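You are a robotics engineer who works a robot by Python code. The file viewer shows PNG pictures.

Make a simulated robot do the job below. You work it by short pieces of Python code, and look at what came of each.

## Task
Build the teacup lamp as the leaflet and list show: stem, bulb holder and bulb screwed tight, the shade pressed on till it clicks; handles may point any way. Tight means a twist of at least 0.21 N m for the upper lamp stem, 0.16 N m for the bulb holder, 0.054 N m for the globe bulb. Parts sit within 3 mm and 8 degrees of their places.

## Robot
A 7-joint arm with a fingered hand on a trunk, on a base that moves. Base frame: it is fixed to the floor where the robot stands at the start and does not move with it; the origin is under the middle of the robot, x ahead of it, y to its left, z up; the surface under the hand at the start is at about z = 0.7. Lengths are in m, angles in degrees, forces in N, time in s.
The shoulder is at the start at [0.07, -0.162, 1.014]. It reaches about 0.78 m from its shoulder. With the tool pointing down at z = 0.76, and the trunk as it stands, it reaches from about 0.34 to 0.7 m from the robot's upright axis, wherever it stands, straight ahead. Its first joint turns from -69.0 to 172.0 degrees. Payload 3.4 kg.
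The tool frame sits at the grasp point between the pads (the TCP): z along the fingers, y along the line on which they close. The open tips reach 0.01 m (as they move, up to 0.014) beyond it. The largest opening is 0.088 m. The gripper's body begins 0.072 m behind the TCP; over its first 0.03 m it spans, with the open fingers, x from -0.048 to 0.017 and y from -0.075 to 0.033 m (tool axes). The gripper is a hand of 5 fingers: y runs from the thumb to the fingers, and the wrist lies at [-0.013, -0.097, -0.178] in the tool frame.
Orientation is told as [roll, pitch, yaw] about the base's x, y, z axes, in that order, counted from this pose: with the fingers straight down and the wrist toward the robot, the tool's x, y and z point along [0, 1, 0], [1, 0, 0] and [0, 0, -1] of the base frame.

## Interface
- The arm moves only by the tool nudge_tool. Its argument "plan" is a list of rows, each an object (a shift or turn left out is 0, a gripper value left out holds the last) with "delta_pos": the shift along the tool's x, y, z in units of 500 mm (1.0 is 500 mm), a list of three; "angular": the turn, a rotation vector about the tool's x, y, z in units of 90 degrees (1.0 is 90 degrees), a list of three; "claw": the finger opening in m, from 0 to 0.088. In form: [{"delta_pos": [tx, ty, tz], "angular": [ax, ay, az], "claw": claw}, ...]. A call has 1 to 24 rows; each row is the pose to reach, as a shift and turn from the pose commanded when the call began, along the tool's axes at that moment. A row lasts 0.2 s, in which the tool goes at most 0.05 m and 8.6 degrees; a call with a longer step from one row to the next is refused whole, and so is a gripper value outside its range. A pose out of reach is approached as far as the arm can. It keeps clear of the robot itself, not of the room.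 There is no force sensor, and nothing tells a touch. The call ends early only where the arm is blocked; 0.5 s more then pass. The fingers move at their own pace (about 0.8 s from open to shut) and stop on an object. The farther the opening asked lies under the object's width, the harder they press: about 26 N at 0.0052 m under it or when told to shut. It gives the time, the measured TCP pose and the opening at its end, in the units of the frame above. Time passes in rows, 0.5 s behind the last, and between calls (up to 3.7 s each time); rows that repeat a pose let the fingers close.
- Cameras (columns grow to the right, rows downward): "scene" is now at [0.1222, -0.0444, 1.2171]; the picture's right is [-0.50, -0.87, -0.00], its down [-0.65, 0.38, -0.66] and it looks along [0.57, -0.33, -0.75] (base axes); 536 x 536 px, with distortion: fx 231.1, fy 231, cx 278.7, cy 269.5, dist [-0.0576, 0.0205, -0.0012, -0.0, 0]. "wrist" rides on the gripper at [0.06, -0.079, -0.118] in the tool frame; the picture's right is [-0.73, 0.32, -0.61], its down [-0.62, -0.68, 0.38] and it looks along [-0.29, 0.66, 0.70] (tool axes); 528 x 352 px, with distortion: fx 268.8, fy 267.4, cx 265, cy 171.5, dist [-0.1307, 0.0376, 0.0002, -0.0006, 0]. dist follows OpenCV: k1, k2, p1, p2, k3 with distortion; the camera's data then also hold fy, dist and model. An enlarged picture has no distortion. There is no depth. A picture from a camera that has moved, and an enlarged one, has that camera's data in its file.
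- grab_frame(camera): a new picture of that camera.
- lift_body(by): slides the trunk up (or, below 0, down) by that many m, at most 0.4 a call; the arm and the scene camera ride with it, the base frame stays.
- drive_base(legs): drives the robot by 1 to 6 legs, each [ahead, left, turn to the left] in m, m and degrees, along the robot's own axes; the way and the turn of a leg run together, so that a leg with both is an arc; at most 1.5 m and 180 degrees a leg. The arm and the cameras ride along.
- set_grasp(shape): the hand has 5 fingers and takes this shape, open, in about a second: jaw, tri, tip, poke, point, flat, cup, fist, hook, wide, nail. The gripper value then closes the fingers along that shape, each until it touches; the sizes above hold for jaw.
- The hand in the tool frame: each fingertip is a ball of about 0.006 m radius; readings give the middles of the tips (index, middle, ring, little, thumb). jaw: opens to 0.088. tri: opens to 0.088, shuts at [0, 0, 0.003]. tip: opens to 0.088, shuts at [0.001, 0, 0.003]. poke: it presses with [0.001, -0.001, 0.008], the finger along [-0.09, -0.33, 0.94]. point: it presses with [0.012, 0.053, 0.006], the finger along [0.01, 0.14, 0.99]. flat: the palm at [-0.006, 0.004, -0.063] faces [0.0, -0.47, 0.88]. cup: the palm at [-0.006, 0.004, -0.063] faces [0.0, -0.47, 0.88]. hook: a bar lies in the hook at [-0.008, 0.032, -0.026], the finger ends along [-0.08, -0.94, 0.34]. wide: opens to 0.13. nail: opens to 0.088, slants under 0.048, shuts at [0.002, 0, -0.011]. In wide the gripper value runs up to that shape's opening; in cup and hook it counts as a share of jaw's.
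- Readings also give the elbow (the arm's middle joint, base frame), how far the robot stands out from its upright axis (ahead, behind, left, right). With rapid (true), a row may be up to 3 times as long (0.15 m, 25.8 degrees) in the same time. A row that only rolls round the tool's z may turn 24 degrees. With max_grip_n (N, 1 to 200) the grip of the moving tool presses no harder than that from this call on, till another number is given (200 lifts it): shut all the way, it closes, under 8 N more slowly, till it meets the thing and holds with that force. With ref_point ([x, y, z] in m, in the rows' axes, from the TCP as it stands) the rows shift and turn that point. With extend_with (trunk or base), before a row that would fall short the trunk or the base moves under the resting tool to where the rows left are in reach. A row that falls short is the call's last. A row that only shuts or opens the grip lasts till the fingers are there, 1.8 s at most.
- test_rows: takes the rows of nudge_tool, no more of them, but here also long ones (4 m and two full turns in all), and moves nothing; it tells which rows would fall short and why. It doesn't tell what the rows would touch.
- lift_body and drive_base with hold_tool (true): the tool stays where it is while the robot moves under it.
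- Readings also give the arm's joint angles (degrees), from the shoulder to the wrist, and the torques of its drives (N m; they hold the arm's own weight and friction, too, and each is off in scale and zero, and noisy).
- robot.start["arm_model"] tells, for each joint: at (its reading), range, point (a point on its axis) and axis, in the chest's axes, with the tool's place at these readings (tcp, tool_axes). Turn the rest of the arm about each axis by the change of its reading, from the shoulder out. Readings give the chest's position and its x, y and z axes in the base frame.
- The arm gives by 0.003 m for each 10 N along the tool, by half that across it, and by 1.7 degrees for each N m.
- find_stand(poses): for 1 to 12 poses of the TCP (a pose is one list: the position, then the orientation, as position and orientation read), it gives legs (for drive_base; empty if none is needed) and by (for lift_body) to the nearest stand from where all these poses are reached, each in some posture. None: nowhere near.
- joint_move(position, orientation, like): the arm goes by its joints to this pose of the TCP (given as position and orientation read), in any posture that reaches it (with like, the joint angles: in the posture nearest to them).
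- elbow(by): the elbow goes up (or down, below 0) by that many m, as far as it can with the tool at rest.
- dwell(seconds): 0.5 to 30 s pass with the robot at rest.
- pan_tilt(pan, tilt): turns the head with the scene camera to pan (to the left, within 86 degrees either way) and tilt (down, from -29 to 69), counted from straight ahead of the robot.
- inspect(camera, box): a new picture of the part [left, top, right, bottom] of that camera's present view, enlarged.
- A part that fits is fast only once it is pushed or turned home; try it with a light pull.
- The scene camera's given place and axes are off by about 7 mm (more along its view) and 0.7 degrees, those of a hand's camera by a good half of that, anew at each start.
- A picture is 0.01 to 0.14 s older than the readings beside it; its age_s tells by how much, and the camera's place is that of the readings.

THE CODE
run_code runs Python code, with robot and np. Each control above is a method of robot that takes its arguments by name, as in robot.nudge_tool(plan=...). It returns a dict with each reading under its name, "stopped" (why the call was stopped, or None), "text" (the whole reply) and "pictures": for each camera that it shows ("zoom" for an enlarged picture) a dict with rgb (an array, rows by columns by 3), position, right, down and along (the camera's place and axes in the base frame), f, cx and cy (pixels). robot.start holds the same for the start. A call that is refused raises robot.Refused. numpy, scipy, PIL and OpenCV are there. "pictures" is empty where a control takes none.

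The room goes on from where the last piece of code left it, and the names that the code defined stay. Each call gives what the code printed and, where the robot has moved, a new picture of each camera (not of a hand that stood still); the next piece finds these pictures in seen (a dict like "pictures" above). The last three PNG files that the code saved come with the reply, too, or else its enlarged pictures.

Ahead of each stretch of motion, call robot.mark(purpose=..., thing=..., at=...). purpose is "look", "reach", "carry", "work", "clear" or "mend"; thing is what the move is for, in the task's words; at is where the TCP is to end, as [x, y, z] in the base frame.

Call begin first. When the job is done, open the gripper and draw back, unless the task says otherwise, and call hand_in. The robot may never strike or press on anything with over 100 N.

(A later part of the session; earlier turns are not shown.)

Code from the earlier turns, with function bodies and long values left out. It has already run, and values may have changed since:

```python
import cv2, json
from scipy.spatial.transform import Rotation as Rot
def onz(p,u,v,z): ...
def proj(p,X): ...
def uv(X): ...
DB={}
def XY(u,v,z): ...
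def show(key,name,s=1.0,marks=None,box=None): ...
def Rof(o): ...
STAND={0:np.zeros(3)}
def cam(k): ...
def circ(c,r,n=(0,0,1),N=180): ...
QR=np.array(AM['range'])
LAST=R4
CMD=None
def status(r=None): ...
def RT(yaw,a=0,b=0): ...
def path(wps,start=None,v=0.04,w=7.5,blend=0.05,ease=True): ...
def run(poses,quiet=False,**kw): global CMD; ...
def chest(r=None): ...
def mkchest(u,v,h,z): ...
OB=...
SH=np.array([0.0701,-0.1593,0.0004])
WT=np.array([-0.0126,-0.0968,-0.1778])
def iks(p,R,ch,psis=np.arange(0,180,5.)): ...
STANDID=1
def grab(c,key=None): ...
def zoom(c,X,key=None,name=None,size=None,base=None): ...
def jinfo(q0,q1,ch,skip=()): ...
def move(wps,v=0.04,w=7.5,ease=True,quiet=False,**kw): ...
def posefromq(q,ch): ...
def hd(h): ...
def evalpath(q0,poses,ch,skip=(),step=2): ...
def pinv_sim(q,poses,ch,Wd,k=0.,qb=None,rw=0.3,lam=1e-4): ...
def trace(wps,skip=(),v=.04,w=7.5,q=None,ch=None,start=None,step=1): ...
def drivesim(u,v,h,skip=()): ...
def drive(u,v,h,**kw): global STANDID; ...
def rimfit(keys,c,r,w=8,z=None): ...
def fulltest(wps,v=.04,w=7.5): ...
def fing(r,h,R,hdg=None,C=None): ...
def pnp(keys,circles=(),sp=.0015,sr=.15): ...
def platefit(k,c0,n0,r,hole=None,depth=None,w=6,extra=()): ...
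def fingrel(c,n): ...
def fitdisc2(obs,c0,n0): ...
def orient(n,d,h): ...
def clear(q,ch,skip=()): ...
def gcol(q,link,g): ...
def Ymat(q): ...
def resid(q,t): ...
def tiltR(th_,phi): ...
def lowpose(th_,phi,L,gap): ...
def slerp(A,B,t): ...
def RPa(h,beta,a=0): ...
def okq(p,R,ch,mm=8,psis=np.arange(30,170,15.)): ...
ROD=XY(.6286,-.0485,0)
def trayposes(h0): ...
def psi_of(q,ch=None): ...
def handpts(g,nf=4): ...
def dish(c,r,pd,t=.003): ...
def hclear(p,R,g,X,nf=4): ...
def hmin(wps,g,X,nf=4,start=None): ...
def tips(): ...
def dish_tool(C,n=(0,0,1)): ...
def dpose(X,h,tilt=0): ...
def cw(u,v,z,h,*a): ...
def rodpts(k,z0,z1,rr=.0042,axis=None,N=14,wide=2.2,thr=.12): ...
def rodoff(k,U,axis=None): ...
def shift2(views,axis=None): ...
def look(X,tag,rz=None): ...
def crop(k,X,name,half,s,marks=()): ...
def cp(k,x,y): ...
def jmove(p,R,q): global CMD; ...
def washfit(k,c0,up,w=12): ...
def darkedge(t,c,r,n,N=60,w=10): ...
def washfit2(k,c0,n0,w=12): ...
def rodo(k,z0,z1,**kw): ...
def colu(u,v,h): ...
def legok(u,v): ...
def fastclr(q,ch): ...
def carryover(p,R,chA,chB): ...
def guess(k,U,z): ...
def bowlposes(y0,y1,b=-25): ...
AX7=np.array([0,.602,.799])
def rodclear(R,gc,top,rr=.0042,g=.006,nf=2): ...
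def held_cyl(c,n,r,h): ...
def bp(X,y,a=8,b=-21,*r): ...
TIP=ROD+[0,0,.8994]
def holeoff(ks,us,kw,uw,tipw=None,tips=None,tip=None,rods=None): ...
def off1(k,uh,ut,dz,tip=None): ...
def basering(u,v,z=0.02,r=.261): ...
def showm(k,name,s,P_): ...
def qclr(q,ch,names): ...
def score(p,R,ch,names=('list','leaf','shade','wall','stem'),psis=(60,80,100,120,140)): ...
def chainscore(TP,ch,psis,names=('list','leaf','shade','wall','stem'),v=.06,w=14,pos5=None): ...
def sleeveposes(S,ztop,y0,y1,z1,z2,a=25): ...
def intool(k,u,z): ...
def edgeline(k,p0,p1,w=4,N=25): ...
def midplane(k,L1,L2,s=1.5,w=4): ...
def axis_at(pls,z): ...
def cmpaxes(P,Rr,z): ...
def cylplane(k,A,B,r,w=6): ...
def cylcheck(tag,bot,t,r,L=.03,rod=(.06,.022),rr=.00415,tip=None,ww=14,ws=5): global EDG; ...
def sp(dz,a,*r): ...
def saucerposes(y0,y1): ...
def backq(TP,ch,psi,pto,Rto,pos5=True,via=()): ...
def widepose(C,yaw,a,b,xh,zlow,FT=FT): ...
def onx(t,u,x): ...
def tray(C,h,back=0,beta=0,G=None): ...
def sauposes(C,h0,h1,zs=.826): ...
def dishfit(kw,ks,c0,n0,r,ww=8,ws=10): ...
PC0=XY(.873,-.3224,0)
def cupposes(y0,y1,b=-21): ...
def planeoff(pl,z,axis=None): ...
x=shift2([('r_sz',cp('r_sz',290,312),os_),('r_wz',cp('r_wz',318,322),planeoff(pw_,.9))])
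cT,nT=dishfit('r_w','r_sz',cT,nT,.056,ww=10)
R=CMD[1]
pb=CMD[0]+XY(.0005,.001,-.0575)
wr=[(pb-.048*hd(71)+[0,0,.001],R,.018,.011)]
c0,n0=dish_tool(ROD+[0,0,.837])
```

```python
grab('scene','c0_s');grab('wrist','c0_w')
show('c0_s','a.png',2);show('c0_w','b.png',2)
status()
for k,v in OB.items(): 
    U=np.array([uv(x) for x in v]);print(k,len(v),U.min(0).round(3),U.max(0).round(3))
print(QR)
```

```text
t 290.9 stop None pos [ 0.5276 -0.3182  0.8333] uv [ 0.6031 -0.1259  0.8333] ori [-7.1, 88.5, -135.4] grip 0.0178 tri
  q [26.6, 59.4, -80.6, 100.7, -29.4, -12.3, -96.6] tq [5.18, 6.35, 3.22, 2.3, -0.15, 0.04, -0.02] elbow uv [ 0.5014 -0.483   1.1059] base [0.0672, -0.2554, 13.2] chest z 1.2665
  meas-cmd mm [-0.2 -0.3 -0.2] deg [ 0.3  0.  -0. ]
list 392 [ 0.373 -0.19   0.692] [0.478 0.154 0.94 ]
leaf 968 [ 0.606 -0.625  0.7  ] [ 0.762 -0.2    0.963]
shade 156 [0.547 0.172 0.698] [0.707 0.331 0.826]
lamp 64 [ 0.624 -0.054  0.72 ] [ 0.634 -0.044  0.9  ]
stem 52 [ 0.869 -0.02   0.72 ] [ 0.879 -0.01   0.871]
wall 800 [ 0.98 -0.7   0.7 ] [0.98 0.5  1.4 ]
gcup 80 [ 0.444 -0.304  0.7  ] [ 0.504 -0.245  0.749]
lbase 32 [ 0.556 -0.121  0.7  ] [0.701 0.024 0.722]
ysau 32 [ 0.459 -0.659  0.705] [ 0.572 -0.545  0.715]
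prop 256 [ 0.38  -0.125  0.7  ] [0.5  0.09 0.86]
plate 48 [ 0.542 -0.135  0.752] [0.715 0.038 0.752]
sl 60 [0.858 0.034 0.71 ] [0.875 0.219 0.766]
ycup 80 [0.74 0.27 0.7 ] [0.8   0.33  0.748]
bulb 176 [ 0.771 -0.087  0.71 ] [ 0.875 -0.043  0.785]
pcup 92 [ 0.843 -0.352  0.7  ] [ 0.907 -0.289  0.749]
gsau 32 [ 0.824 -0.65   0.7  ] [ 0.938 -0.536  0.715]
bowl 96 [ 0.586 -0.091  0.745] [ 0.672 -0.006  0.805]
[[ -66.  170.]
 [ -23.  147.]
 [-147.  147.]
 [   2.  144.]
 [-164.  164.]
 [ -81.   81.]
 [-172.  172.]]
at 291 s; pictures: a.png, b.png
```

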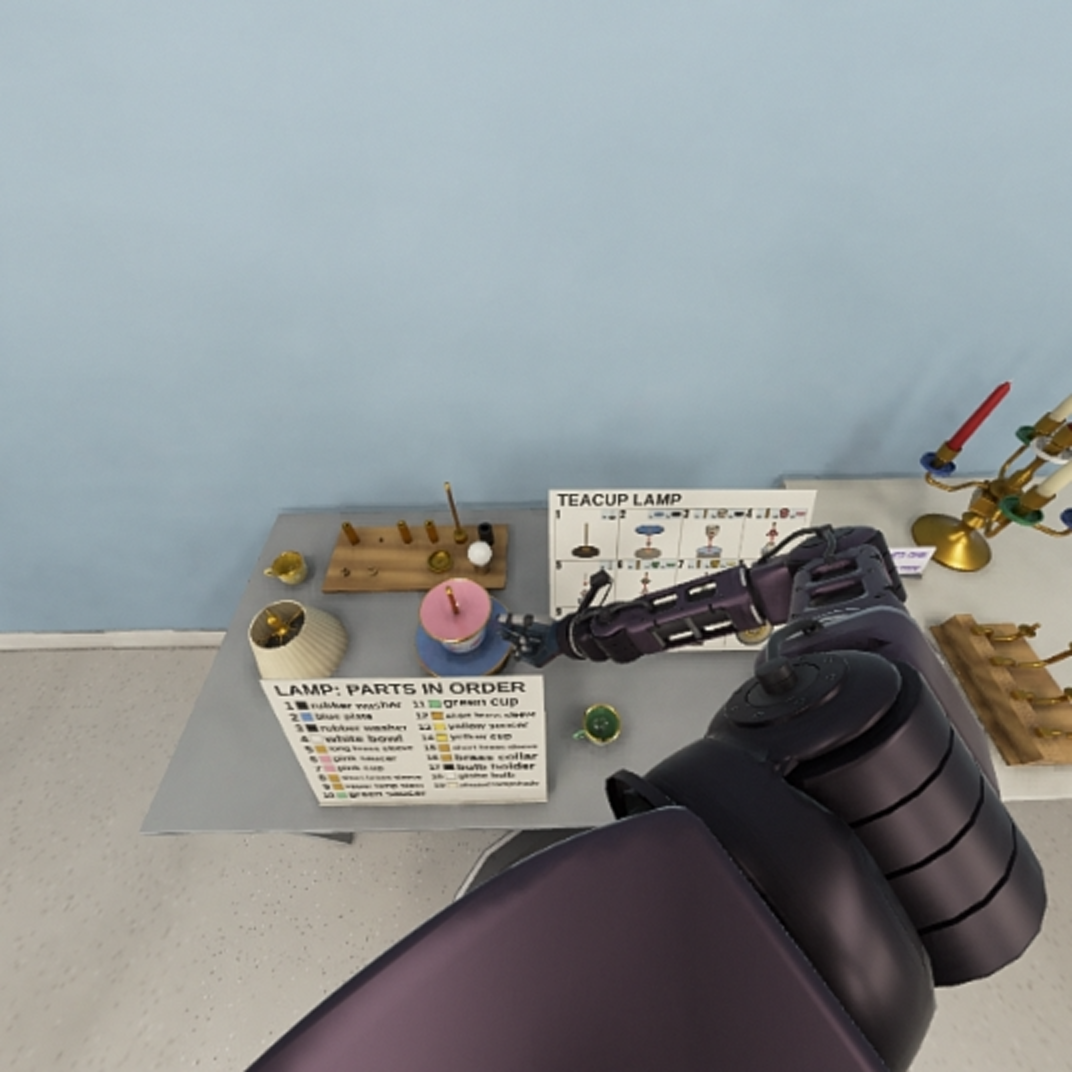

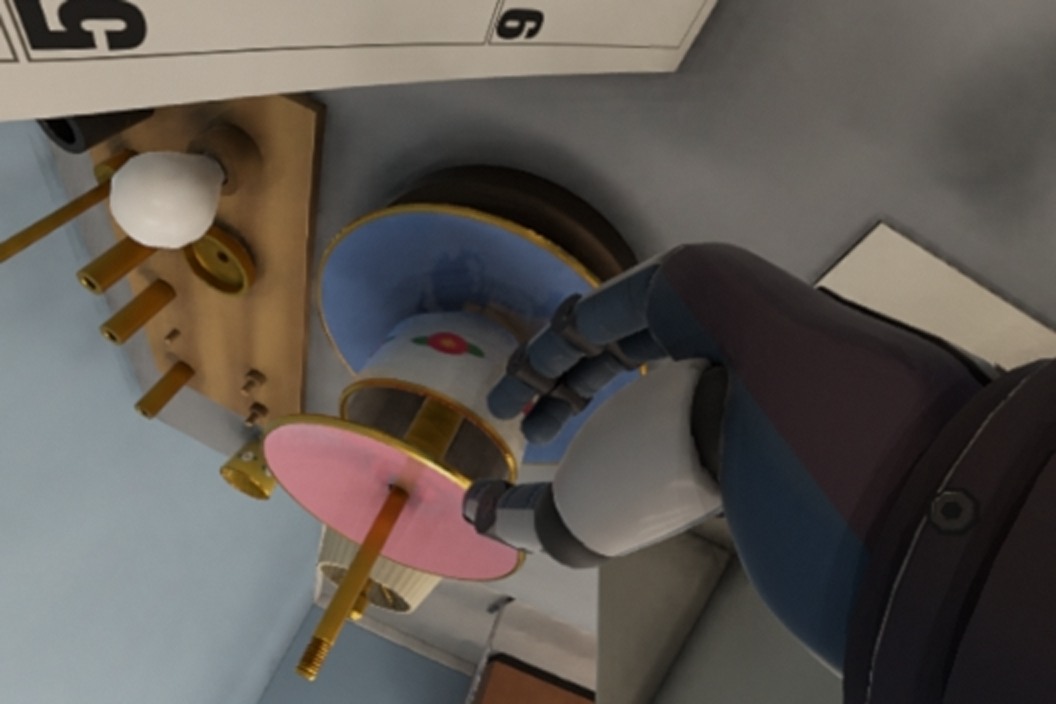

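```python
OB['psau']=np.vstack([circ(ROD+[0,0,.8368],.056,N=48),circ(ROD+[0,0,.831],.03,N=24)])
print(uv(ROD),uv(PC0))
for st in ((0.30,-0.22,37,1.266),(0.27,-0.22,32.5,1.266),(0.28,-0.16,37,1.266)):
    ch=mkchest(*st);print(st,round(colu(*st[:3]),3),round(legok(*st[:2]),3))
    for y0,y1 in ((160,135),(140,135),(120,120),(180,135)):
        r=chainscore(cupposes(y0,y1),ch,(90,105,120,135,150))
        for x in r[:3]: print('  ',y0,y1,x)
```

```text
[ 0.6286 -0.0485  0.    ] [ 0.873  -0.3224  0.    ]
(0.3, -0.22, 37, 1.266) 0.272 0.166
   160 135 (14, 14, 0.03, 21, 58, 135, array([  57.,   49., -118.,   49.,  127.,  -49., -138.]), array([  88.,   21., -133.,  106.,   79.,  -33.,   -9.]))
   160 135 (10, 10, 0.021, 31, 61, 120, array([  49.,   51.,  -97.,   49.,  111.,  -55., -134.]), array([  69.,   31., -105.,  106.,   71.,  -56.,  -18.]))
   160 135 (7, 7, 0.021, 31, 61, 120, array([ 49.,  51., -97.,  49., -69.,  55.,  46.]), array([  69.,   31., -105.,  106., -109.,   56.,  162.]))
   140 135 (14, 14, 0.023, 30, 61, 120, array([  49.,   50.,  -97.,   47.,  117.,  -52., -120.]), array([  71.,   30., -108.,  106.,   71.,  -54.,  -17.]))
   140 135 (10, 10, 0.03, 19, 57, 135, array([  57.,   48., -117.,   47.,  134.,  -47., -125.]), array([  91.,   19., -137.,  106.,   80.,  -29.,   -7.]))
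   140 135 (6, 6, 0.023, 30, 61, 120, array([ 49.,  50., -97.,  47., -63.,  52.,  60.]), array([  71.,   30., -108.,  106., -109.,   54.,  163.]))
   120 120 (14, 19, 0.024, 31, 61, 120, array([  48.,   49.,  -96.,   44.,  121.,  -48., -105.]), array([  72.,   31., -111.,  107.,   67.,  -51.,    1.]))
   120 120 (7, 7, 0.016, 33, 61, 105, array([  41.,   49.,  -76.,   44.,  106.,  -54., -102.]), array([ 56.,  33., -89., 107.,  62., -66.,  -7.]))
   120 120 (5, 5, 0.031, 16, 57, 135, array([  56.,   48., -116.,   44.,  139.,  -44., -110.]), array([  94.,   16., -142.,  107.,   71.,  -24.,   17.]))
   180 135 (16, 18, 0.027, 23, 59, 135, array([  58.,   50., -118.,   52.,  119.,  -51., -151.]), array([  86.,   23., -129.,  106.,   77.,  -37.,  -10.]))
   180 135 (6, 6, 0.02, 31, 62, 120, array([  49.,   52.,  -97.,   52.,  104.,  -57., -148.]), array([  66.,   31., -102.,  106.,   70.,  -58.,  -19.]))
   180 135 (6, 6, 0.019, 31, 62, 120, array([ 49.,  52., -97.,  52., -76.,  57.,  32.]), array([  66.,   31., -102.,  106., -110.,   58.,  161.]))
(0.27, -0.22, 32.5, 1.266) 0.235 0.172
   160 135 (1, 1, 0.002, 8, 46, 135, array([  54.,   32., -118.,   18.,  137.,  -63., -152.]), array([  96.,    8., -146.,   99.,  105.,  -20.,  -29.]))
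   160 135 (1, 1, 0.002, 9, 46, 135, array([  54.,   32., -118.,   18.,  -43.,   63.,   28.]), array([  96.,    9., -146.,   99.,  -75.,   20.,  151.]))
   160 135 (0, 12, 0.001, 23, 50, 120, array([  52.,   33., -102.,   18.,  121.,  -65., -151.]), array([  79.,   23., -118.,   99.,   83.,  -46.,  -25.]))
   180 135 (4, 4, 0.007, 11, 47, 135, array([  57.,   36., -119.,   28.,  128.,  -60., -164.]), array([  95.,   11., -143.,   99.,  100.,  -23.,  -26.]))
   180 135 (4, 4, 0.007, 11, 47, 135, array([  57.,   36., -119.,   28.,  -52.,   60.,   16.]), array([  94.,   11., -143.,   99.,  -80.,   23.,  153.]))
   180 135 (2, 8, 0.003, 25, 50, 120, array([  53.,   37., -102.,   28.,  113.,  -63., -162.]), array([  76.,   25., -114.,   99.,   81.,  -49.,  -26.]))
(0.28, -0.16, 37, 1.266) 0.252 0.228
   160 135 (9, 16, 0.015, 38, 64, 135, array([  50.,   50., -109.,   35.,  130.,  -57., -152.]), array([  80.,   38., -123.,  114.,   71.,  -44.,  -16.]))
   160 135 (8, 8, 0.015, 38, 64, 135, array([  50.,   50., -109.,   35.,  -50.,   57.,   28.]), array([  80.,   38., -123.,  114., -109.,   44.,  164.]))
   160 135 (6, 7, 0.01, 43, 65, 120, array([  44.,   50.,  -90.,   35.,  114.,  -61., -149.]), array([ 62.,  43., -99., 114.,  67., -59., -24.]))
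   140 135 (8, 20, 0.014, 37, 63, 135, array([  49.,   48., -108.,   29.,  137.,  -56., -139.]), array([  82.,   37., -126.,  114.,   71.,  -41.,  -15.]))
   140 135 (7, 7, 0.014, 37, 63, 135, array([  49.,   48., -108.,   29.,  -43.,   56.,   41.]), array([  82.,   37., -126.,  114., -108.,   41.,  165.]))
   140 135 (6, 10, 0.01, 43, 65, 120, array([  44.,   48.,  -90.,   29.,  121.,  -60., -136.]), array([  65.,   43., -103.,  114.,   68.,  -57.,  -23.]))
   120 120 (7, 17, 0.012, 36, 63, 135, array([  48.,   46., -107.,   23.,  143.,  -56., -126.]), array([  85.,   36., -130.,  114.,   66.,  -38.,    5.]))
   120 120 (6, 16, 0.009, 43, 64, 120, array([  44.,   46.,  -89.,   23.,  127.,  -58., -123.]), array([  67.,   43., -106.,  114.,   64.,  -53.,   -5.]))
   120 120 (4, 8, 0.006, 45, 64, 105, array([  40.,   45.,  -72.,   23.,  112.,  -61., -121.]), array([ 52.,  45., -87., 114.,  61., -65., -12.]))
   180 135 (9, 9, 0.015, 39, 64, 135, array([  51.,   52., -109.,   40.,  -58.,   56.,   15.]), array([  77.,   39., -119.,  114., -109.,   46.,  162.]))
   180 135 (7, 7, 0.015, 39, 64, 135, array([  51.,   52., -109.,   40.,  122.,  -56., -165.]), array([  77.,   39., -119.,  114.,   71.,  -46.,  -18.]))
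   180 135 (3, 3, 0.009, 44, 66, 120, array([  43.,   52.,  -89.,   40.,  106.,  -61., -163.]), array([ 59.,  44., -95., 114.,  67., -62., -25.]))
at 291 s; pictures: none, as the robot has not moved
```

```python
print(SH,WT,AX7)
S1=XY(.8665,.0425,0);ST0=XY(.867,-.0134,0)
for st in ((0.30,-0.22,37,1.266),(0.30,-0.18,37,1.266),(0.30,-0.20,37,1.32),(0.24,-0.08,45,1.266)):
    ch=mkchest(*st);print(st,round(colu(*st[:3]),3))
    for y0,y1 in ((40,130),(70,130),(100,130),(130,130)):
        r=chainscore(sleeveposes(S1,.766,y0,y1,.96,.885),ch,(75,90,105,120,135),names=('list','leaf','shade','wall','stem'))
        for x in r[:2]: print('  ',y0,y1,x)
```

```text
[ 0.0701 -0.1593  0.0004] [-0.0126 -0.0968 -0.1778] [0.    0.602 0.799]
(0.3, -0.22, 37, 1.266) 0.272
   40 130 (-3, 18, -0.006, 17, 53, 75, array([ 49.,  17., -75.,  41.,  34., -30.,  43.]), array([ 59.,  39., -88.,  89., 112., -63., -50.]))
   40 130 (-3, 26, -0.006, 18, 51, 90, array([ 54.,  18., -91.,  41.,  39., -27.,  53.]), array([  68.,   38., -103.,   89.,  122.,  -55.,  -55.]))
   70 130 (-19, 14, -0.032, 10, 52, 75, array([ 52.,  10., -72.,  16., 105., -28., -55.]), array([ 63.,  39., -95.,  89., 116., -59., -52.]))
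   70 130 (-19, -1, -0.032, 10, 52, 75, array([ 52.,  10., -72.,  16., -75.,  28., 125.]), array([ 63.,  39., -95.,  89., -64.,  59., 128.]))
(0.3, -0.18, 37, 1.266) 0.272
   40 130 (-3, 18, -0.006, 26, 60, 75, array([ 44.,  26., -71.,  53.,  29., -33.,  45.]), array([ 56.,  46., -87.,  95., 111., -63., -51.]))
   40 130 (-3, 21, -0.006, 27, 59, 90, array([ 51.,  27., -88.,  53.,  32., -29.,  57.]), array([  68.,   45., -105.,   95.,  121.,  -54.,  -56.]))
   70 130 (-19, 15, -0.032, 24, 59, 75, array([ 46.,  24., -68.,  39.,  86., -28., -36.]), array([ 51.,  46., -80.,  95., 107., -66., -50.]))
   70 130 (-19, 4, -0.032, 24, 59, 75, array([ 46.,  24., -68.,  39., -94.,  28., 144.]), array([ 51.,  46., -80.,  95., -73.,  66., 130.]))
(0.3, -0.2, 37, 1.32) 0.272
(0.24, -0.08, 45, 1.266) 0.226
   40 130 (-3, 6, -0.006, 42, 88, 75, array([ 28.,  42., -45.,  56.,  46., -28.,  17.]), array([ 25.,  66., -51.,  95., 111., -75., -66.]))
   40 130 (-3, 13, -0.006, 46, 89, 90, array([ 36.,  46., -64.,  56.,  47., -22.,  29.]), array([ 39.,  70., -72.,  95., 117., -68., -70.]))
   70 130 (-19, 8, -0.032, 39, 87, 75, array([ 36.,  39., -47.,  36., 101., -36., -63.]), array([ 28.,  68., -56.,  95., 112., -73., -67.]))
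   70 130 (-19, 8, -0.031, 39, 87, 75, array([ 36.,  39., -47.,  36., -79.,  36., 117.]), array([ 28.,  68., -56.,  95., -68.,  73., 113.]))
at 291 s; pictures: none, as the robot has not moved
```

```python
S1=XY(.8665,.0985,0)
for st in ((0.30,-0.22,37,1.266),(0.30,-0.18,37,1.266),(0.30,-0.20,37,1.23),(0.24,-0.08,45,1.266),(0.28,-0.12,40,1.266)):
    ch=mkchest(*st);print(st,round(colu(*st[:3]),3))
    for y0,y1 in ((20,130),(40,130),(40,110),(60,130)):
        r=chainscore(sleeveposes(S1,.766,y0,y1,.96,.885),ch,(75,90,105,120,135),names=('list','leaf','shade','wall','stem'))
        for x in r[:2]: print('  ',y0,y1,x)
```

```text
(0.3, -0.22, 37, 1.266) 0.272
(0.3, -0.18, 37, 1.266) 0.272
   20 130 (20, 20, 0.05, 8, 59, 75, array([ 51.,   8., -79.,  31.,  24., -39.,  71.]), array([ 64.,  46., -98.,  95., 117., -57., -54.]))
   20 130 (20, 20, 0.05, 9, 55, 90, array([ 55.,   9., -94.,  31.,  33., -37.,  77.]), array([  75.,   43., -116.,   95.,  129.,  -48.,  -61.]))
   40 130 (20, 20, 0.033, 13, 59, 75, array([ 50.,  13., -76.,  34.,  37., -28.,  40.]), array([ 59.,  46., -91.,  95., 113., -61., -52.]))
   40 130 (20, 21, 0.033, 13, 58, 90, array([ 54.,  13., -92.,  34.,  44., -25.,  48.]), array([  70.,   45., -107.,   95.,  123.,  -52.,  -57.]))
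   40 110 (14, 14, 0.033, 13, 63, 75, array([ 50.,  13., -76.,  34.,  37., -28.,  40.]), array([ 55.,  54., -89., 103., 107., -46., -35.]))
   40 110 (14, 14, 0.033, 13, 61, 90, array([ 54.,  13., -92.,  34.,  44., -25.,  48.]), array([  67.,   53., -107.,  103.,  117.,  -37.,  -40.]))
   60 130 (9, 18, 0.015, 10, 59, 75, array([ 52.,  10., -74.,  20.,  87., -23., -27.]), array([ 60.,  46., -92.,  95., 114., -60., -52.]))
   60 130 (9, 18, 0.015, 10, 56, 90, array([ 55.,  10., -89.,  20., 102., -20., -27.]), array([  73.,   44., -113.,   95.,  127.,  -50.,  -59.]))
(0.3, -0.2, 37, 1.23) 0.272
   20 130 (20, 20, 0.05, 11, 55, 90, array([ 59.,  11., -95.,  40.,  35., -43.,  78.]), array([  76.,   44., -108.,   97.,  125.,  -53.,  -53.]))
   20 130 (19, 19, 0.05, 10, 57, 75, array([ 54.,  10., -80.,  40.,  25., -46.,  71.]), array([ 64.,  45., -92.,  97., 115., -62., -47.]))
   40 130 (20, 20, 0.033, 15, 56, 90, array([ 59.,  15., -93.,  42.,  43., -31.,  52.]), array([  72.,   44., -102.,   97.,  121.,  -56.,  -51.]))
   40 130 (20, 20, 0.033, 14, 52, 105, array([  64.,   14., -108.,   42.,   50.,  -27.,   61.]), array([  81.,   42., -117.,   97.,  131.,  -49.,  -57.]))
   40 110 (12, 12, 0.033, 15, 60, 75, array([ 53.,  15., -77.,  42.,  36., -35.,  44.]), array([ 57.,  53., -85., 106., 105., -50., -28.]))
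   40 110 (12, 12, 0.033, 15, 59, 90, array([ 59.,  15., -93.,  42.,  43., -31.,  52.]), array([  70.,   52., -103.,  106.,  114.,  -41.,  -32.]))
   60 130 (9, 15, 0.015, 15, 56, 75, array([ 54.,  15., -75.,  35.,  68., -28.,  -4.]), array([ 58.,  45., -83.,  97., 110., -66., -45.]))
   60 130 (9, 20, 0.015, 15, 56, 90, array([ 58.,  15., -90.,  35.,  80., -23.,  -1.]), array([ 69.,  45., -98.,  97., 119., -58., -49.]))
(0.24, -0.08, 45, 1.266) 0.226
   20 130 (22, 22, 0.05, 37, 89, 105, array([ 53.,  37., -95.,  51.,  31., -32.,  83.]), array([  73.,   69., -116.,   95.,  132.,  -57.,  -78.]))
   20 130 (18, 18, 0.05, 37, 89, 90, array([ 45.,  37., -77.,  51.,  27., -35.,  72.]), array([ 56.,  70., -93.,  95., 124., -63., -73.]))
   40 130 (20, 21, 0.033, 39, 88, 105, array([ 51.,  39., -92.,  48.,  50., -17.,  46.]), array([  64.,   70., -104.,   95.,  128.,  -60.,  -75.]))
   40 130 (16, 16, 0.033, 38, 88, 90, array([ 44.,  38., -73.,  48.,  49., -22.,  33.]), array([ 48.,  70., -82.,  95., 121., -65., -71.]))
   40 110 (17, 17, 0.033, 36, 94, 75, array([ 38.,  36., -55.,  48.,  45., -27.,  22.]), array([ 27.,  76., -63., 100., 121., -53., -60.]))
   40 110 (17, 17, 0.033, 38, 93, 90, array([ 44.,  38., -73.,  48.,  49., -22.,  33.]), array([ 44.,  77., -83., 100., 127., -49., -64.]))
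   60 130 (9, 10, 0.015, 34, 88, 75, array([ 41.,  34., -55.,  35.,  89., -28., -39.]), array([ 33.,  69., -63.,  95., 115., -71., -68.]))
   60 130 (9, 17, 0.015, 36, 88, 90, array([ 46.,  36., -72.,  35., 104., -23., -40.]), array([ 51.,  70., -87.,  95., 122., -64., -72.]))
(0.28, -0.12, 40, 1.266) 0.257
   20 130 (17, 17, 0.05, 25, 75, 75, array([ 44.,  25., -71.,  51.,  19., -43.,  71.]), array([ 55.,  60., -89., 100., 115., -61., -60.]))
   20 130 (17, 17, 0.05, 27, 75, 90, array([ 51.,  27., -87.,  51.,  25., -41.,  81.]), array([  69.,   58., -109.,  100.,  124.,  -54.,  -65.]))
   40 130 (18, 18, 0.033, 30, 75, 90, array([ 50.,  30., -84.,  50.,  37., -27.,  51.]), array([  63.,   59., -101.,  100.,  120.,  -57.,  -63.]))
   40 130 (17, 17, 0.033, 29, 72, 105, array([  56.,   29., -101.,   50.,   38.,  -22.,   64.]), array([  79.,   56., -124.,  100.,  133.,  -48.,  -71.]))
   40 110 (11, 11, 0.033, 28, 79, 75, array([ 43.,  28., -67.,  50.,  34., -31.,  39.]), array([ 43.,  66., -79., 106., 112., -49., -46.]))
   40 110 (11, 11, 0.033, 30, 79, 90, array([ 50.,  30., -84.,  50.,  37., -27.,  51.]), array([ 59.,  67., -98., 106., 119., -42., -50.]))
   60 130 (9, 13, 0.015, 27, 74, 75, array([ 45.,  27., -65.,  42.,  72., -26., -16.]), array([ 43.,  59., -73., 100., 109., -68., -57.]))
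   60 130 (9, 18, 0.015, 29, 75, 90, array([ 50.,  29., -82.,  42.,  83., -20., -12.]), array([ 57.,  60., -92., 100., 116., -60., -60.]))
at 291 s; pictures: none, as the robot has not moved
```

```python
for st in ((0.30,-0.20,37,1.266),(0.30,-0.18,37,1.266),(0.305,-0.19,33,1.266),(0.31,-0.19,28,1.266),(0.30,-0.19,37,1.30)):
    ch=mkchest(*st);print(st,round(colu(*st[:3]),3))
    for y0,y1 in ((160,135),(180,135),(150,120)):
        r=chainscore(cupposes(y0,y1),ch,(120,128,135,145),pos5=True)
        for x in r[:1]: print('  cup',y0,y1,x)
    r=chainscore(sleeveposes(S1,.766,35,130,.96,.885),ch,(90,105,120),pos5=True)
    for x in r[:1]: print('  sl',x)
```

```text
(0.3, -0.2, 37, 1.266) 0.272
  cup 160 135 (17, 19, 0.028, 27, 61, 135, array([  56.,   51., -115.,   49.,  126.,  -50., -140.]), array([  84.,   27., -128.,  110.,   73.,  -39.,   -9.]))
  cup 180 135 (16, 16, 0.026, 29, 62, 135, array([  56.,   52., -116.,   52.,  118.,  -51., -153.]), array([  82.,   29., -124.,  110.,   73.,  -42.,  -10.]))
  cup 150 120 (16, 16, 0.029, 27, 61, 135, array([  55.,   51., -115.,   48.,  130.,  -49., -134.]), array([  86.,   27., -131.,  110.,   67.,  -36.,   11.]))
  sl (14, 14, 0.037, 3, 52, 90, array([ 55.,   3., -93.,  16.,  54., -22.,  43.]), array([  73.,   41., -112.,   92.,  127.,  -50.,  -59.]))
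(0.3, -0.18, 37, 1.266) 0.272
  cup 160 135 (16, 19, 0.027, 33, 64, 135, array([  54.,   53., -113.,   49.,  126.,  -50., -143.]), array([  80.,   33., -124.,  113.,   69.,  -43.,  -10.]))
  cup 180 135 (15, 15, 0.025, 34, 65, 135, array([  54.,   54., -113.,   52.,  118.,  -51., -156.]), array([  78.,   34., -120.,  113.,   69.,  -46.,  -12.]))
  cup 150 120 (17, 21, 0.028, 33, 64, 135, array([  53.,   53., -112.,   47.,  129.,  -50., -136.]), array([  82.,   33., -126.,  114.,   63.,  -41.,    9.]))
  sl (21, 21, 0.037, 13, 57, 90, array([ 55.,  13., -92.,  34.,  39., -28.,  58.]), array([  71.,   45., -110.,   95.,  125.,  -51.,  -58.]))
(0.305, -0.19, 33, 1.266) 0.271
  cup 160 135 (15, 17, 0.024, 27, 58, 128, array([  54.,   49., -109.,   49.,  119.,  -53., -138.]), array([  79.,   27., -120.,  110.,   72.,  -46.,  -13.]))
  cup 180 135 (16, 17, 0.026, 22, 57, 135, array([  59.,   49., -119.,   52.,  119.,  -51., -154.]), array([  86.,   22., -130.,  110.,   74.,  -37.,   -9.]))
  cup 150 120 (15, 21, 0.025, 27, 58, 128, array([  54.,   48., -109.,   47.,  122.,  -52., -132.]), array([  80.,   27., -122.,  110.,   67.,  -43.,    6.]))
(0.31, -0.19, 28, 1.266) 0.268
  cup 160 135 (14, 18, 0.023, 16, 51, 128, array([  58.,   42., -115.,   47.,  120.,  -53., -138.]), array([  85.,   16., -129.,  107.,   77.,  -38.,  -12.]))
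  cup 180 135 (13, 15, 0.022, 18, 52, 128, array([  58.,   44., -115.,   50.,  113.,  -54., -152.]), array([  82.,   18., -125.,  107.,   76.,  -42.,  -13.]))
  cup 150 120 (14, 15, 0.024, 16, 51, 128, array([  58.,   42., -114.,   45.,  123.,  -52., -131.]), array([  87.,   16., -132.,  107.,   71.,  -35.,    9.]))
(0.3, -0.19, 37, 1.3) 0.272
  cup 160 135 (13, 20, 0.021, 28, 58, 135, array([  47.,   44., -109.,   31.,  131.,  -53., -150.]), array([  78.,   28., -127.,  106.,   69.,  -38.,  -10.]))
  cup 180 135 (11, 11, 0.019, 34, 60, 128, array([  44.,   46., -101.,   36.,  115.,  -55., -161.]), array([  66.,   34., -111.,  106.,   66.,  -50.,  -18.]))
  cup 150 120 (12, 17, 0.02, 28, 58, 135, array([  46.,   43., -108.,   28.,  135.,  -53., -144.]), array([  80.,   28., -130.,  107.,   62.,  -35.,   11.]))
at 291 s; pictures: none, as the robot has not moved
```

```python
chA=chest();chB=mkchest(0.30,-0.18,37,1.2665)
Rc=RT(160,2,-21);pre=XY(.853,-.30,1.01)
for psi,q,m in iks(pre,Rc,chB,(125,130,135,140)):
    if q[4]>0 and q[1]<90: print(psi,q.round(),round(m))
up=(CMD[0]+XY(-.015,-.015,.13),CMD[1])
Q=trace([up],step=1)
pA,RA=carryover(pre,Rc,chB,chA);print(uv(pA))
for psi,q,m in iks(pre,Rc,chB,(125,135)):
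    if q[4]>0 and q[1]<90: print(psi,jinfo(Q[-1],q,chA))
```

```text
[ 0.602 -0.127  0.842] [ 28.  61. -82. 103. -28. -13. -97.] [(0.019, 'psau', 'tips'), (0.036, 'bowl', 'tips')]
[ 0.599 -0.129  0.866] [ 33.  64. -86. 108. -24. -16. -99.] [(0.023, 'psau', 'tips'), (0.044, 'list', 'wrist')]
[ 0.596 -0.133  0.898] [  39.   69.  -91.  115.  -18.  -18. -102.] [(0.041, 'list', 'wrist'), (0.049, 'psau', 'tips')]
[ 0.592 -0.137  0.931] [  45.   73.  -95.  122.  -11.  -21. -107.] [(0.041, 'list', 'palm2'), (0.08, 'psau', 'tips')]
[ 0.589 -0.139  0.954] [  50.   76.  -97.  127.   -5.  -22. -111.] [(0.041, 'list', 'palm2'), (0.093, 'lamp', 'tips')]
[ 0.588 -0.141  0.963] [  52.   77.  -98.  128.   -3.  -22. -112.] [(0.041, 'list', 'palm2'), (0.098, 'lamp', 'tips')]
[ 0.6899 -0.3833  1.0091]
at 291 s; pictures: none, as the robot has not moved
```

```python
gp=PC0+[0,0,.733]+.027*hd(160)
q0=[q for psi,q,m in iks(gp,Rc,chB,(135,)) if q[4]>0 and q[1]<90][0]
print(q0.round())
Q=trace([(gp+[0,0,.08],Rc),(XY(.853,-.30,.95),Rc),(pre,Rc)],q=q0,ch=chB,start=(gp,Rc),skip=('pcup',))
print([(psi,q.round()) for psi,q,m in iks(pre,Rc,chB,(90,110,125,135,150))])
```

```text
[  53.   53. -113.   48.  126.  -50. -143.]
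[ 0.848 -0.313  0.744] [  56.   55. -114.   52.  124.  -50. -141.] [(0.033, 'leaf', 'fore'), (0.054, 'wall', 'fore')]
[ 0.848 -0.313  0.773] [  61.   60. -116.   61.  120.  -51. -135.] [(0.051, 'leaf', 'fore'), (0.054, 'wall', 'fore')]
[ 0.848 -0.312  0.812] [  69.   65. -118.   70.  115.  -54. -130.] [(0.054, 'wall', 'fore'), (0.059, 'leaf', 'wrist')]
[ 0.849 -0.309  0.852] [  76.   70. -118.   77.  111.  -58. -125.] [(0.053, 'leaf', 'palm1'), (0.053, 'wall', 'fore')]
[ 0.851 -0.306  0.891] [  82.   74. -117.   83.  108.  -64. -121.] [(0.038, 'leaf', 'palm1'), (0.051, 'wall', 'fore')]
[ 0.852 -0.302  0.931] [  88.   77. -116.   87.  106.  -71. -118.] [(0.046, 'leaf', 'palm1'), (0.049, 'wall', 'fore')]
[ 0.853 -0.3    0.97 ] [  93.   79. -113.   90.  105.  -78. -116.] [(0.048, 'wall', 'fore'), (0.069, 'leaf', 'tips')]
[ 0.853 -0.3    0.999] [  97.   81. -112.   92.  105.  -83. -114.] [(0.049, 'wall', 'fore'), (0.074, 'leaf', 'tips')]
[ 0.853 -0.3    1.01 ] [  98.   81. -111.   92.  105.  -85. -113.] [(0.048, 'wall', 'fore'), (0.078, 'leaf', 'tips')]
[(110, array([ 125.,   77., -145.,   92.,  111.,  -78., -116.])), (110, array([ 125.,   77., -145.,   92.,  -69.,   78.,   64.])), (110, array([ -55.,  103.,   35.,   92.,  111.,  -78., -116.])), (110, array([-55., 103.,  35.,  92., -69.,  78.,  64.])), (125, array([ -41.,  112.,   11.,   92.,  123.,  -68., -121.])), (125, array([-41., 112.,  11.,  92., -57.,  68.,  59.])), (135, array([ -40.,  119.,    2.,   92.,  131.,  -62., -126.])), (135, array([-40., 119.,   2.,  92., -49.,  62.,  54.])), (150, array([ -41.,  129.,   -8.,   92.,  146.,  -54., -137.])), (150, array([-41., 129.,  -8.,  92., -34.,  54.,  43.]))]
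at 291 s; pictures: none, as the robot has not moved
```

```python
Qup=pinv_sim(LAST['joint angles'],path([up]),chA,None)[-1]
for qp in ([88,74,-114,95,105,-62,-116],[84,72,-112,96,100,-60,-116],[80,70,-112,98,95,-60,-110]):
    qp=np.array(qp,float);pB,RB=posefromq(qp,chB);pA,RA=posefromq(qp,chA)
    print(uv(pB).round(3),uv(pA).round(3),'z axis',uv(RB[:,2]).round(2),jinfo(Qup,qp,chA),sorted((float(x[0]),k,x[1]) for k,x in clear(qp,chB).items())[:2])
```

```text
[ 0.844 -0.225  0.936] [ 0.687 -0.308  0.935] z axis [ 0.41  0.03 -0.91] (np.float64(0.052), np.float64(0.905), np.float64(0.258), (0.005, 'leaf', 'tips')) [(0.036, 'leaf', 'palm1'), (0.073, 'wall', 'fore')]
[ 0.842 -0.215  0.92 ] [ 0.686 -0.298  0.919] z axis [ 0.45  0.04 -0.89] (np.float64(0.045), np.float64(0.898), np.float64(0.239), (0.005, 'leaf', 'tips')) [(0.023, 'leaf', 'palm1'), (0.083, 'wall', 'fore')]
[ 0.821 -0.219  0.895] [ 0.664 -0.299  0.895] z axis [ 0.43 -0.02 -0.9 ] (np.float64(0.047), np.float64(0.882), np.float64(0.234), (0.011, 'leaf', 'tips')) [(0.002, 'leaf', 'palm1'), (0.101, 'wall', 'fore')]
at 291 s; pictures: none, as the robot has not moved
```

```python
def tiltv(R,ax,deg): return Rot.from_rotvec(np.radians(deg)*ax/np.linalg.norm(ax)).as_matrix()@R
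print(uv(Rc[:,2]))
for pre in (XY(.87,-.28,1.005),XY(.86,-.25,1.005)):
  for t in (15,25):
    Rp=tiltv(Rc,XY(.5,-1,0),t)
    for psi,q,m in iks(pre,Rp,chB,(100,110,120,125,130,135)):
        if q[4]>0 and q[1]<90 and m>8:
            Q,mg,w,e=evalpath(q,path([(gp+[0,0,.12],Rc),(gp,Rc)],start=(pre,Rp)),chB,skip=('pcup',))
            print(uv(pre).round(2),t,uv(Rp[:,2]).round(2),psi,q.round(),jinfo(Qup,q,chA),'|',mg,w,Q[-1].round(),psi_of(Q[-1],chB))
```

```text
[ 0.3246 -0.1553 -0.933 ]
[ 0.87 -0.28  1.  ] 15 [ 0.53 -0.05 -0.84] 100 [ 104.   86. -117.  101.   97.  -70. -111.] (np.float64(0.072), np.float64(0.956), np.float64(0.326), (0.006, 'leaf', 'tips')) | 12 (0.027, 'leaf', 'fore') [  56.   52. -119.   48.  131.  -49. -145.] 140.0
[ 0.86 -0.25  1.  ] 15 [ 0.53 -0.05 -0.84] 100 [  99.   83. -112.  104.   96.  -69. -104.] (np.float64(0.068), np.float64(0.956), np.float64(0.294), (0.014, 'leaf', 'tips')) | 13 (0.026, 'leaf', 'fore') [  55.   53. -116.   48.  128.  -50. -144.] 137.5
[ 0.86 -0.25  1.  ] 25 [ 0.66  0.01 -0.75] 100 [ 114.   88. -129.  112.   87.  -60. -101.] (np.float64(0.056), np.float64(0.963), np.float64(0.274), (0.028, 'leaf', 'tips')) | 11 (0.029, 'leaf', 'fore') [  58.   51. -126.   48.  137.  -47. -147.] 145.0
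at 291 s; pictures: none, as the robot has not moved
```

```python
pre=XY(.865,-.255,1.01);Rp=tiltv(Rc,XY(.5,-1,0),19)
for upw in ([(XY(.60,-.13,.92),CMD[1]),(XY(.63,-.15,1.0),CMD[1])],[(XY(.60,-.13,.92),CMD[1]),(XY(.64,-.16,1.01),tiltv(CMD[1],hd(161),20))]):
    Q,mg,w,e=evalpath(LAST['joint angles'],path(upw),chA);Qup=Q[-1];print(mg,w,Qup.round())
    for psi,q,m in iks(pre,Rp,chB,(90,95,100,105)):
        if q[4]>0 and q[1]<90 and m>8:
            Q,mg,w,e=evalpath(q,path([(gp+[0,0,.12],Rc),(gp,Rc)],start=(pre,Rp)),chB,skip=('pcup',))
            print('  ',psi,q.round(),jinfo(Qup,q,chA),'|',mg,w,Q[-1].round(),psi_of(Q[-1],chB))
```

```text
19 (0.018, 'psau', 'tips') [  74.   81. -112.  125.   21.  -15. -129.]
   95 [  63.   86.  -73.  106.   91.  -71. -104.] (np.float64(0.06), np.float64(0.989), np.float64(0.254), (0.022, 'leaf', 'tips')) | 11 (0.014, 'leaf', 'fore') [  40.   54.  -83.   48.  104.  -59. -138.] 115.0
   100 [ 108.   85. -121.  106.   94.  -66. -105.] (np.float64(0.058), np.float64(0.99), np.float64(0.252), (0.023, 'leaf', 'tips')) | 16 (0.028, 'leaf', 'fore') [  57.   52. -122.   48.  134.  -48. -145.] 142.5
11 (0.018, 'psau', 'tips') [ 100.   76. -125.  126.   66.  -38. -161.]
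   95 [  63.   86.  -73.  106.   91.  -71. -104.] (np.float64(0.029), np.float64(0.999), np.float64(0.203), (0.054, 'leaf', 'tips')) | 11 (0.014, 'leaf', 'fore') [  40.   54.  -83.   48.  104.  -59. -138.] 115.0
   100 [ 108.   85. -121.  106.   94.  -66. -105.] (np.float64(0.027), np.float64(1.003), np.float64(0.202), (0.056, 'leaf', 'tips')) | 16 (0.028, 'leaf', 'fore') [  57.   52. -122.   48.  134.  -48. -145.] 142.5
at 291 s; pictures: none, as the robot has not moved
```

```python
robot.mark(purpose='reach',thing='pink cup',at=[float(x) for x in gp])
upw=[(XY(.60,-.13,.92),CMD[1],.018),(XY(.64,-.16,1.01),tiltv(CMD[1],hd(161),20),.026)]
move(upw,max_grip_n=200)
qp=[q for psi,q,m in iks(pre,Rp,chB,(98,)) if q[4]>0 and q[1]<90][0];print(qp.round())
pA,RA=carryover(pre,Rp,chB,chest())
ji=jinfo(np.array(LAST['joint angles']),qp,chest());print(ji)
if ji[3][0]>.03:
    jmove(pA,RA,qp);drivesim(.30,-.18,37)
```

```text
t 293.0 stop None pos [ 0.5489 -0.361   1.0109] uv [ 0.6374 -0.1593  1.0109] ori [0.0, 68.3, -128.3] grip 0.0233 tri
  q [95.3, 77.2, -119.1, 127.1, 65.2, -40.2, -160.5] tq [5.89, -0.87, 4.26, 0.68, -0.17, 0.45, 0.0] elbow uv [ 0.5308 -0.5158  1.2625] base [0.0672, -0.2554, 13.2] chest z 1.2669
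  meas-cmd mm [-2.3  1.5  0.9] deg [ 0.02 -0.01  0.  ]
[  92.   86. -103.  106.   93.  -68. -104.]
(np.float64(0.027), np.float64(1.002), np.float64(0.205), (0.057, 'leaf', 'tips'))
t 294.5 stop None pos [ 0.5536 -0.5548  1.0083] uv [ 0.7059 -0.3406  1.0083] ori [-14.7, 32.7, 128.3] grip 0.0233 tri
  q [97.0, 85.8, -108.2, 107.1, 93.2, -67.9, -104.0] tq [5.21, -0.72, 4.75, 0.32, 0.06, 0.02, -0.09] elbow uv [ 0.4989 -0.549   1.2601] base [0.0672, -0.2554, 13.2] chest z 1.2632
  meas-cmd mm [-0.1 -1.  -1.1] deg [ 0.43  0.09 -0.08]
drive clearance (0.025, 'leaf', 'tips') legs 0.203
at 294 s; pictures: scene, wrist
```

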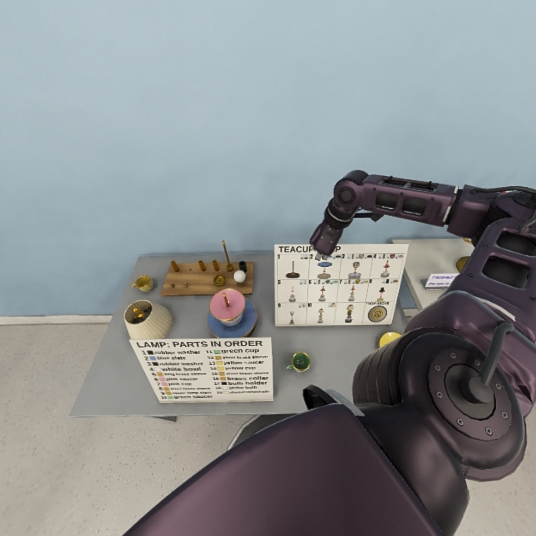

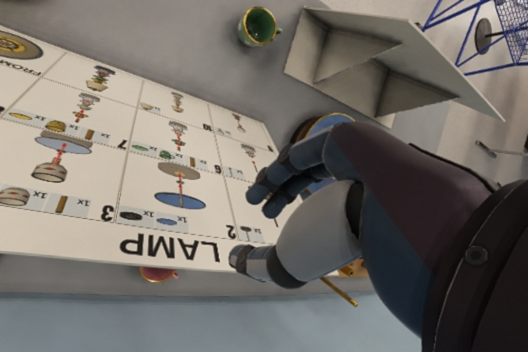

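```python
grab('wrist','pc0_w')
drive(.30,-.18,37)
print(tips().round(3))
grab('wrist','pc1_w');grab('scene','pc1_s')
zoom('wrist',PC0+[0,0,.735],'pc1_wz',base=DB['pc1_w'],size=110)
show('pc1_wz','a.png',1.5,marks=proj(cam('pc1_wz'),circ(PC0+[0,0,.747],.027,N=24)))
```

```text
t 296.5 stop None pos [ 0.7311 -0.5302  1.0085] uv [ 0.8653 -0.2588  1.0085] ori [-14.7, 33.0, 133.3] grip 0.0233 tri
  q [97.0, 85.8, -108.2, 107.1, 93.1, -67.9, -104.2] tq [5.97, -0.56, 4.56, 0.44, 0.15, 0.14, -0.04] elbow uv [ 0.676  -0.4836  1.2589] base [0.2226, -0.2691, 17.7] chest z 1.2628
  meas-cmd mm [0. 0. 0.] deg [0. 0. 0.]
  base uv [ 0.2994 -0.1799  0.    ] 37.0
[[ 0.717 -0.525  0.994]
 [ 0.726 -0.514  0.997]
 [ 0.722 -0.508  1.053]
 [ 0.725 -0.5    1.06 ]
 [ 0.745 -0.543  1.017]]
at 297 s; pictures: scene, wrist, a.png
```

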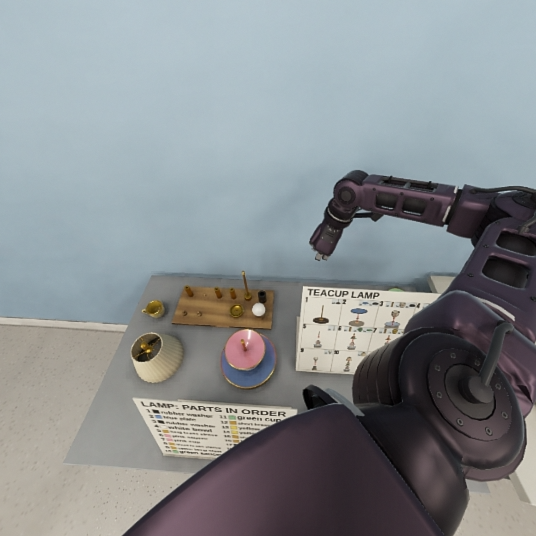

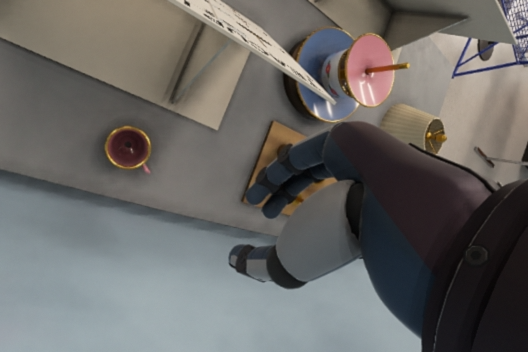

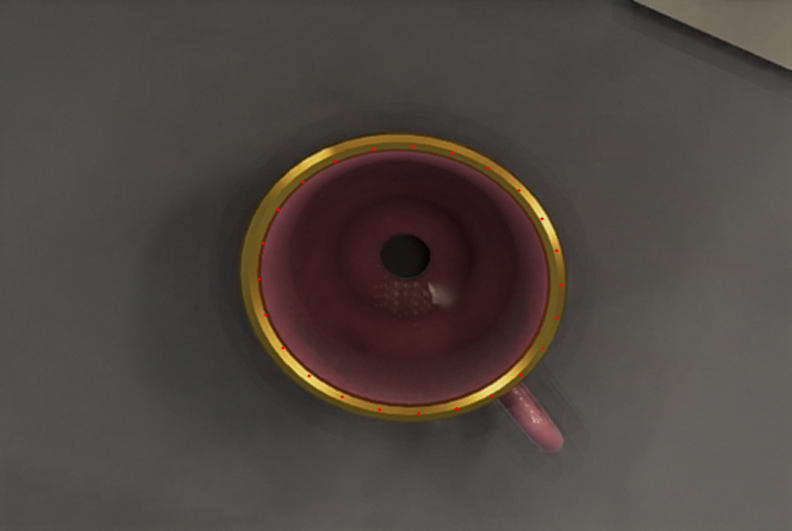

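```python
YC=XY(.7833,.313,0)
zoom('scene',YC+[0,0,.725],'yc_sz',base=DB['pc1_s'],size=90)
zoom('scene',ROD+[0,0,.86],'pc1_sz',base=DB['pc1_s'],size=90)
zoom('wrist',ROD+[0,0,.86],'pc1_wr',base=DB['pc1_w'],size=110)
mk=np.vstack([circ(YC+[0,0,.747],.027,N=24)])
crop('yc_sz',YC+[0,0,.725],'a.png',100,5,marks=proj(cam('yc_sz'),mk))
show('pc1_sz','b.png',1.5,marks=proj(cam('pc1_sz'),np.vstack([TIP,circ(ROD+[0,0,.8368],.056,N=24)])))
show('pc1_wr','c.png',1.5,marks=proj(cam('pc1_wr'),np.vstack([TIP,circ(ROD+[0,0,.8368],.056,N=24)])))
print([k for k in DB if 'cup' in k or 'gc' in k])
print(STAND[STANDID])
```

```text
yc_sz crop (5, 175, 167)
['w4_gcup', 'w6_cups']
[ 0.0005  0.0004 -0.    ]
at 297 s; pictures: a.png, b.png, c.png
```

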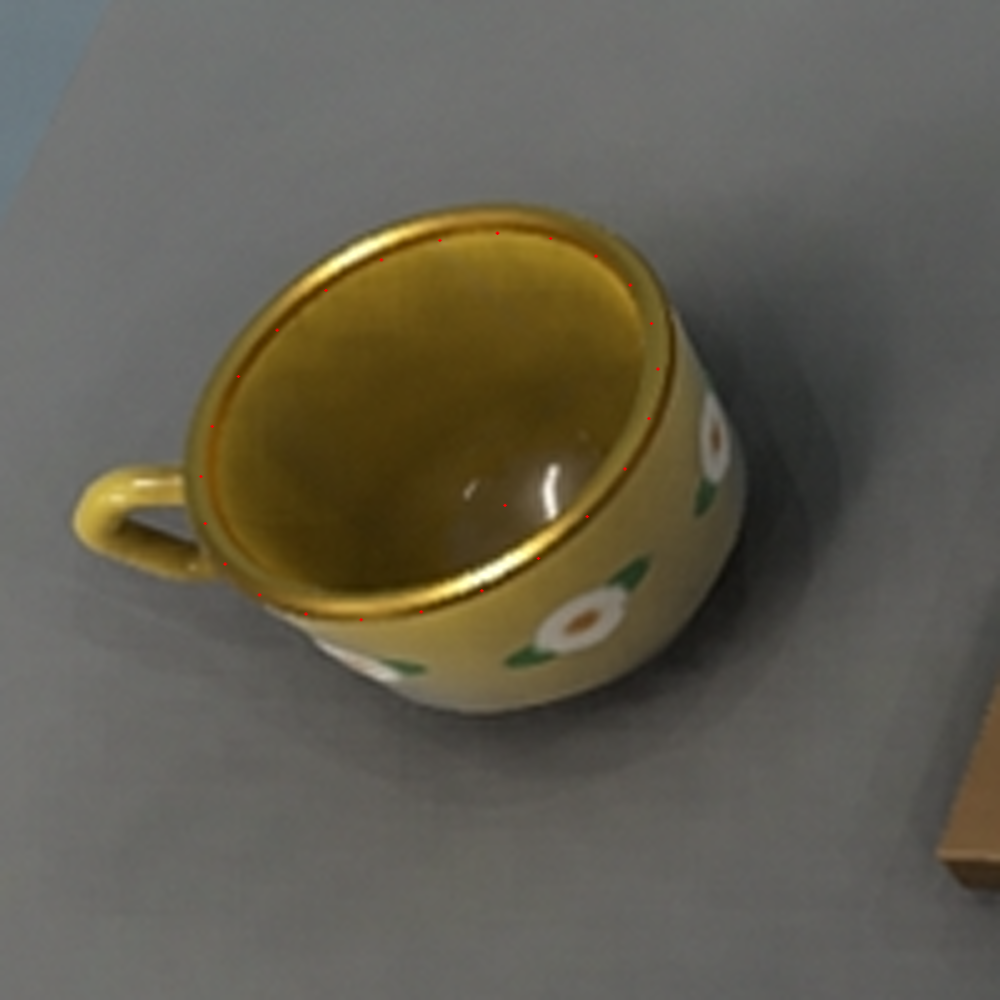

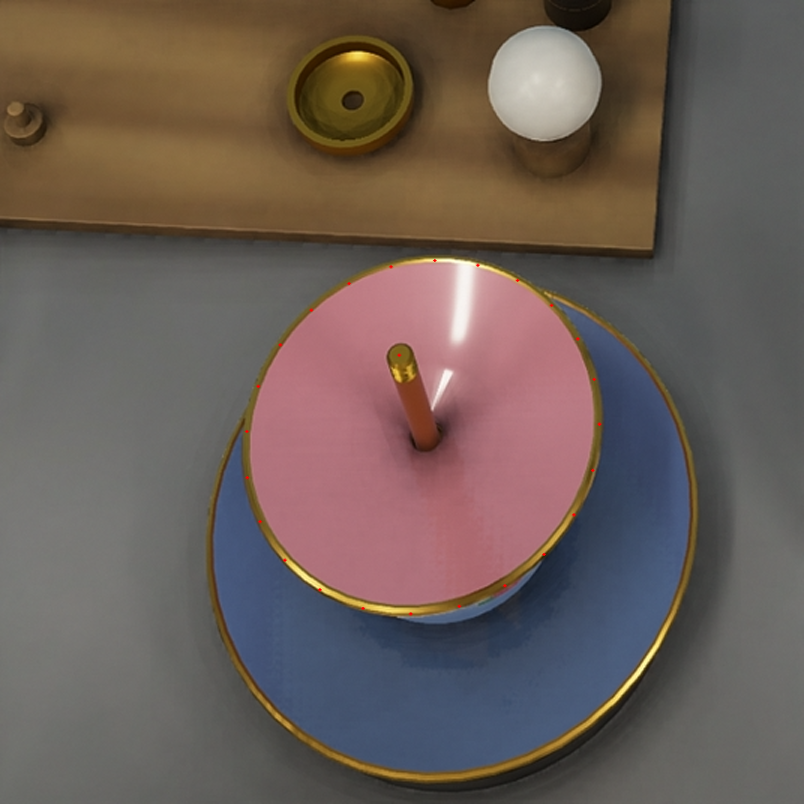

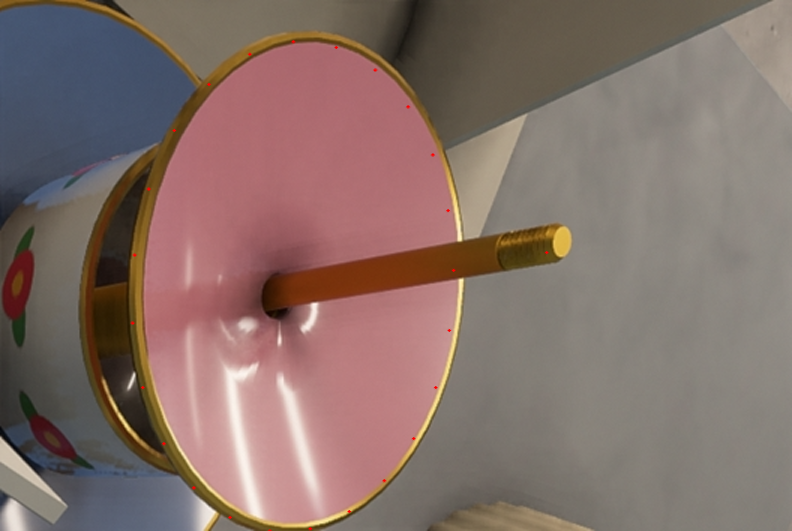

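```python
rimpx=np.array([cp('yc_sz',*p) for p in [(500,217),(590,238),(650,310),(660,380),(620,470),(530,555),(440,598),(350,608),(260,585),(205,520),(200,450),(240,360),(320,278),(410,230)]])
P_=np.array([onz(cam('yc_sz'),*p,.747) for p in rimpx]);A=np.c_[2*P_[:,:2],np.ones(len(P_))];s_=np.linalg.lstsq(A,(P_[:,:2]**2).sum(1),rcond=None)[0];cy=np.r_[s_[:2],0];print(uv(cy),np.sqrt(s_[2]+s_[:2]@s_[:2]))
sil=np.array([cp('yc_sz',*p) for p in [(500,203),(600,228),(660,290),(690,350),(712,400),(732,450),(745,500),(735,555),(700,605),(650,655),(580,690),(500,712),(440,705),(390,685),(340,650),(295,620),(220,570),(186,500),(195,420),(240,335),(320,262),(410,215)]],np.float32)
for z in np.arange(.744,.699,-.004):
    for r in np.arange(.032,.005,-.0002):
        if min(cv2.pointPolygonTest(sil,(float(x),float(y)),True) for x,y in proj(cam('yc_sz'),circ(cy+[0,0,z],r,N=60)))>-.2: print(round(z,3),round(r,4));break
```

```text
[0.785  0.3136 0.    ] 0.027428807591922184
0.744 0.028
0.74 0.0276
0.736 0.0272
0.732 0.0266
0.728 0.0262
0.724 0.0256
0.72 0.025
0.716 0.0244
0.712 0.0236
0.708 0.0208
0.704 0.018
0.7 0.015
at 297 s; pictures: none, as the robot has not moved
```

```python
def cup2(y0,y1,a,b=0):
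    return [(c,RT(y,a,b)) for c,y in ((PC0+[0,0,.735],y0),(XY(.873,-.315,.82),y0),(XY(.865,-.16,.93),(y0+y1)/2),(XY(.72,-.07,.95),y1),(ROD+[0,0,.945],y1),(ROD+[0,0,.862],y1))]
ch=chest()
for y0 in (90,105,120,135):
    for a in (-10,0,12,24):
        r=chainscore(cup2(y0,120,a),ch,(110,120,130,140,150),pos5=True)
        for x in r[:1]: print(y0,a,x)
```

```text
90 -10 (-9, 7, -0.014, 58, 78, 120, array([  24.,   59.,  -68.,   41.,  157.,  -43., -128.]), array([ 47.,  58., -89., 122.,  50., -35., -17.]))
at 297 s; pictures: none, as the robot has not moved
```

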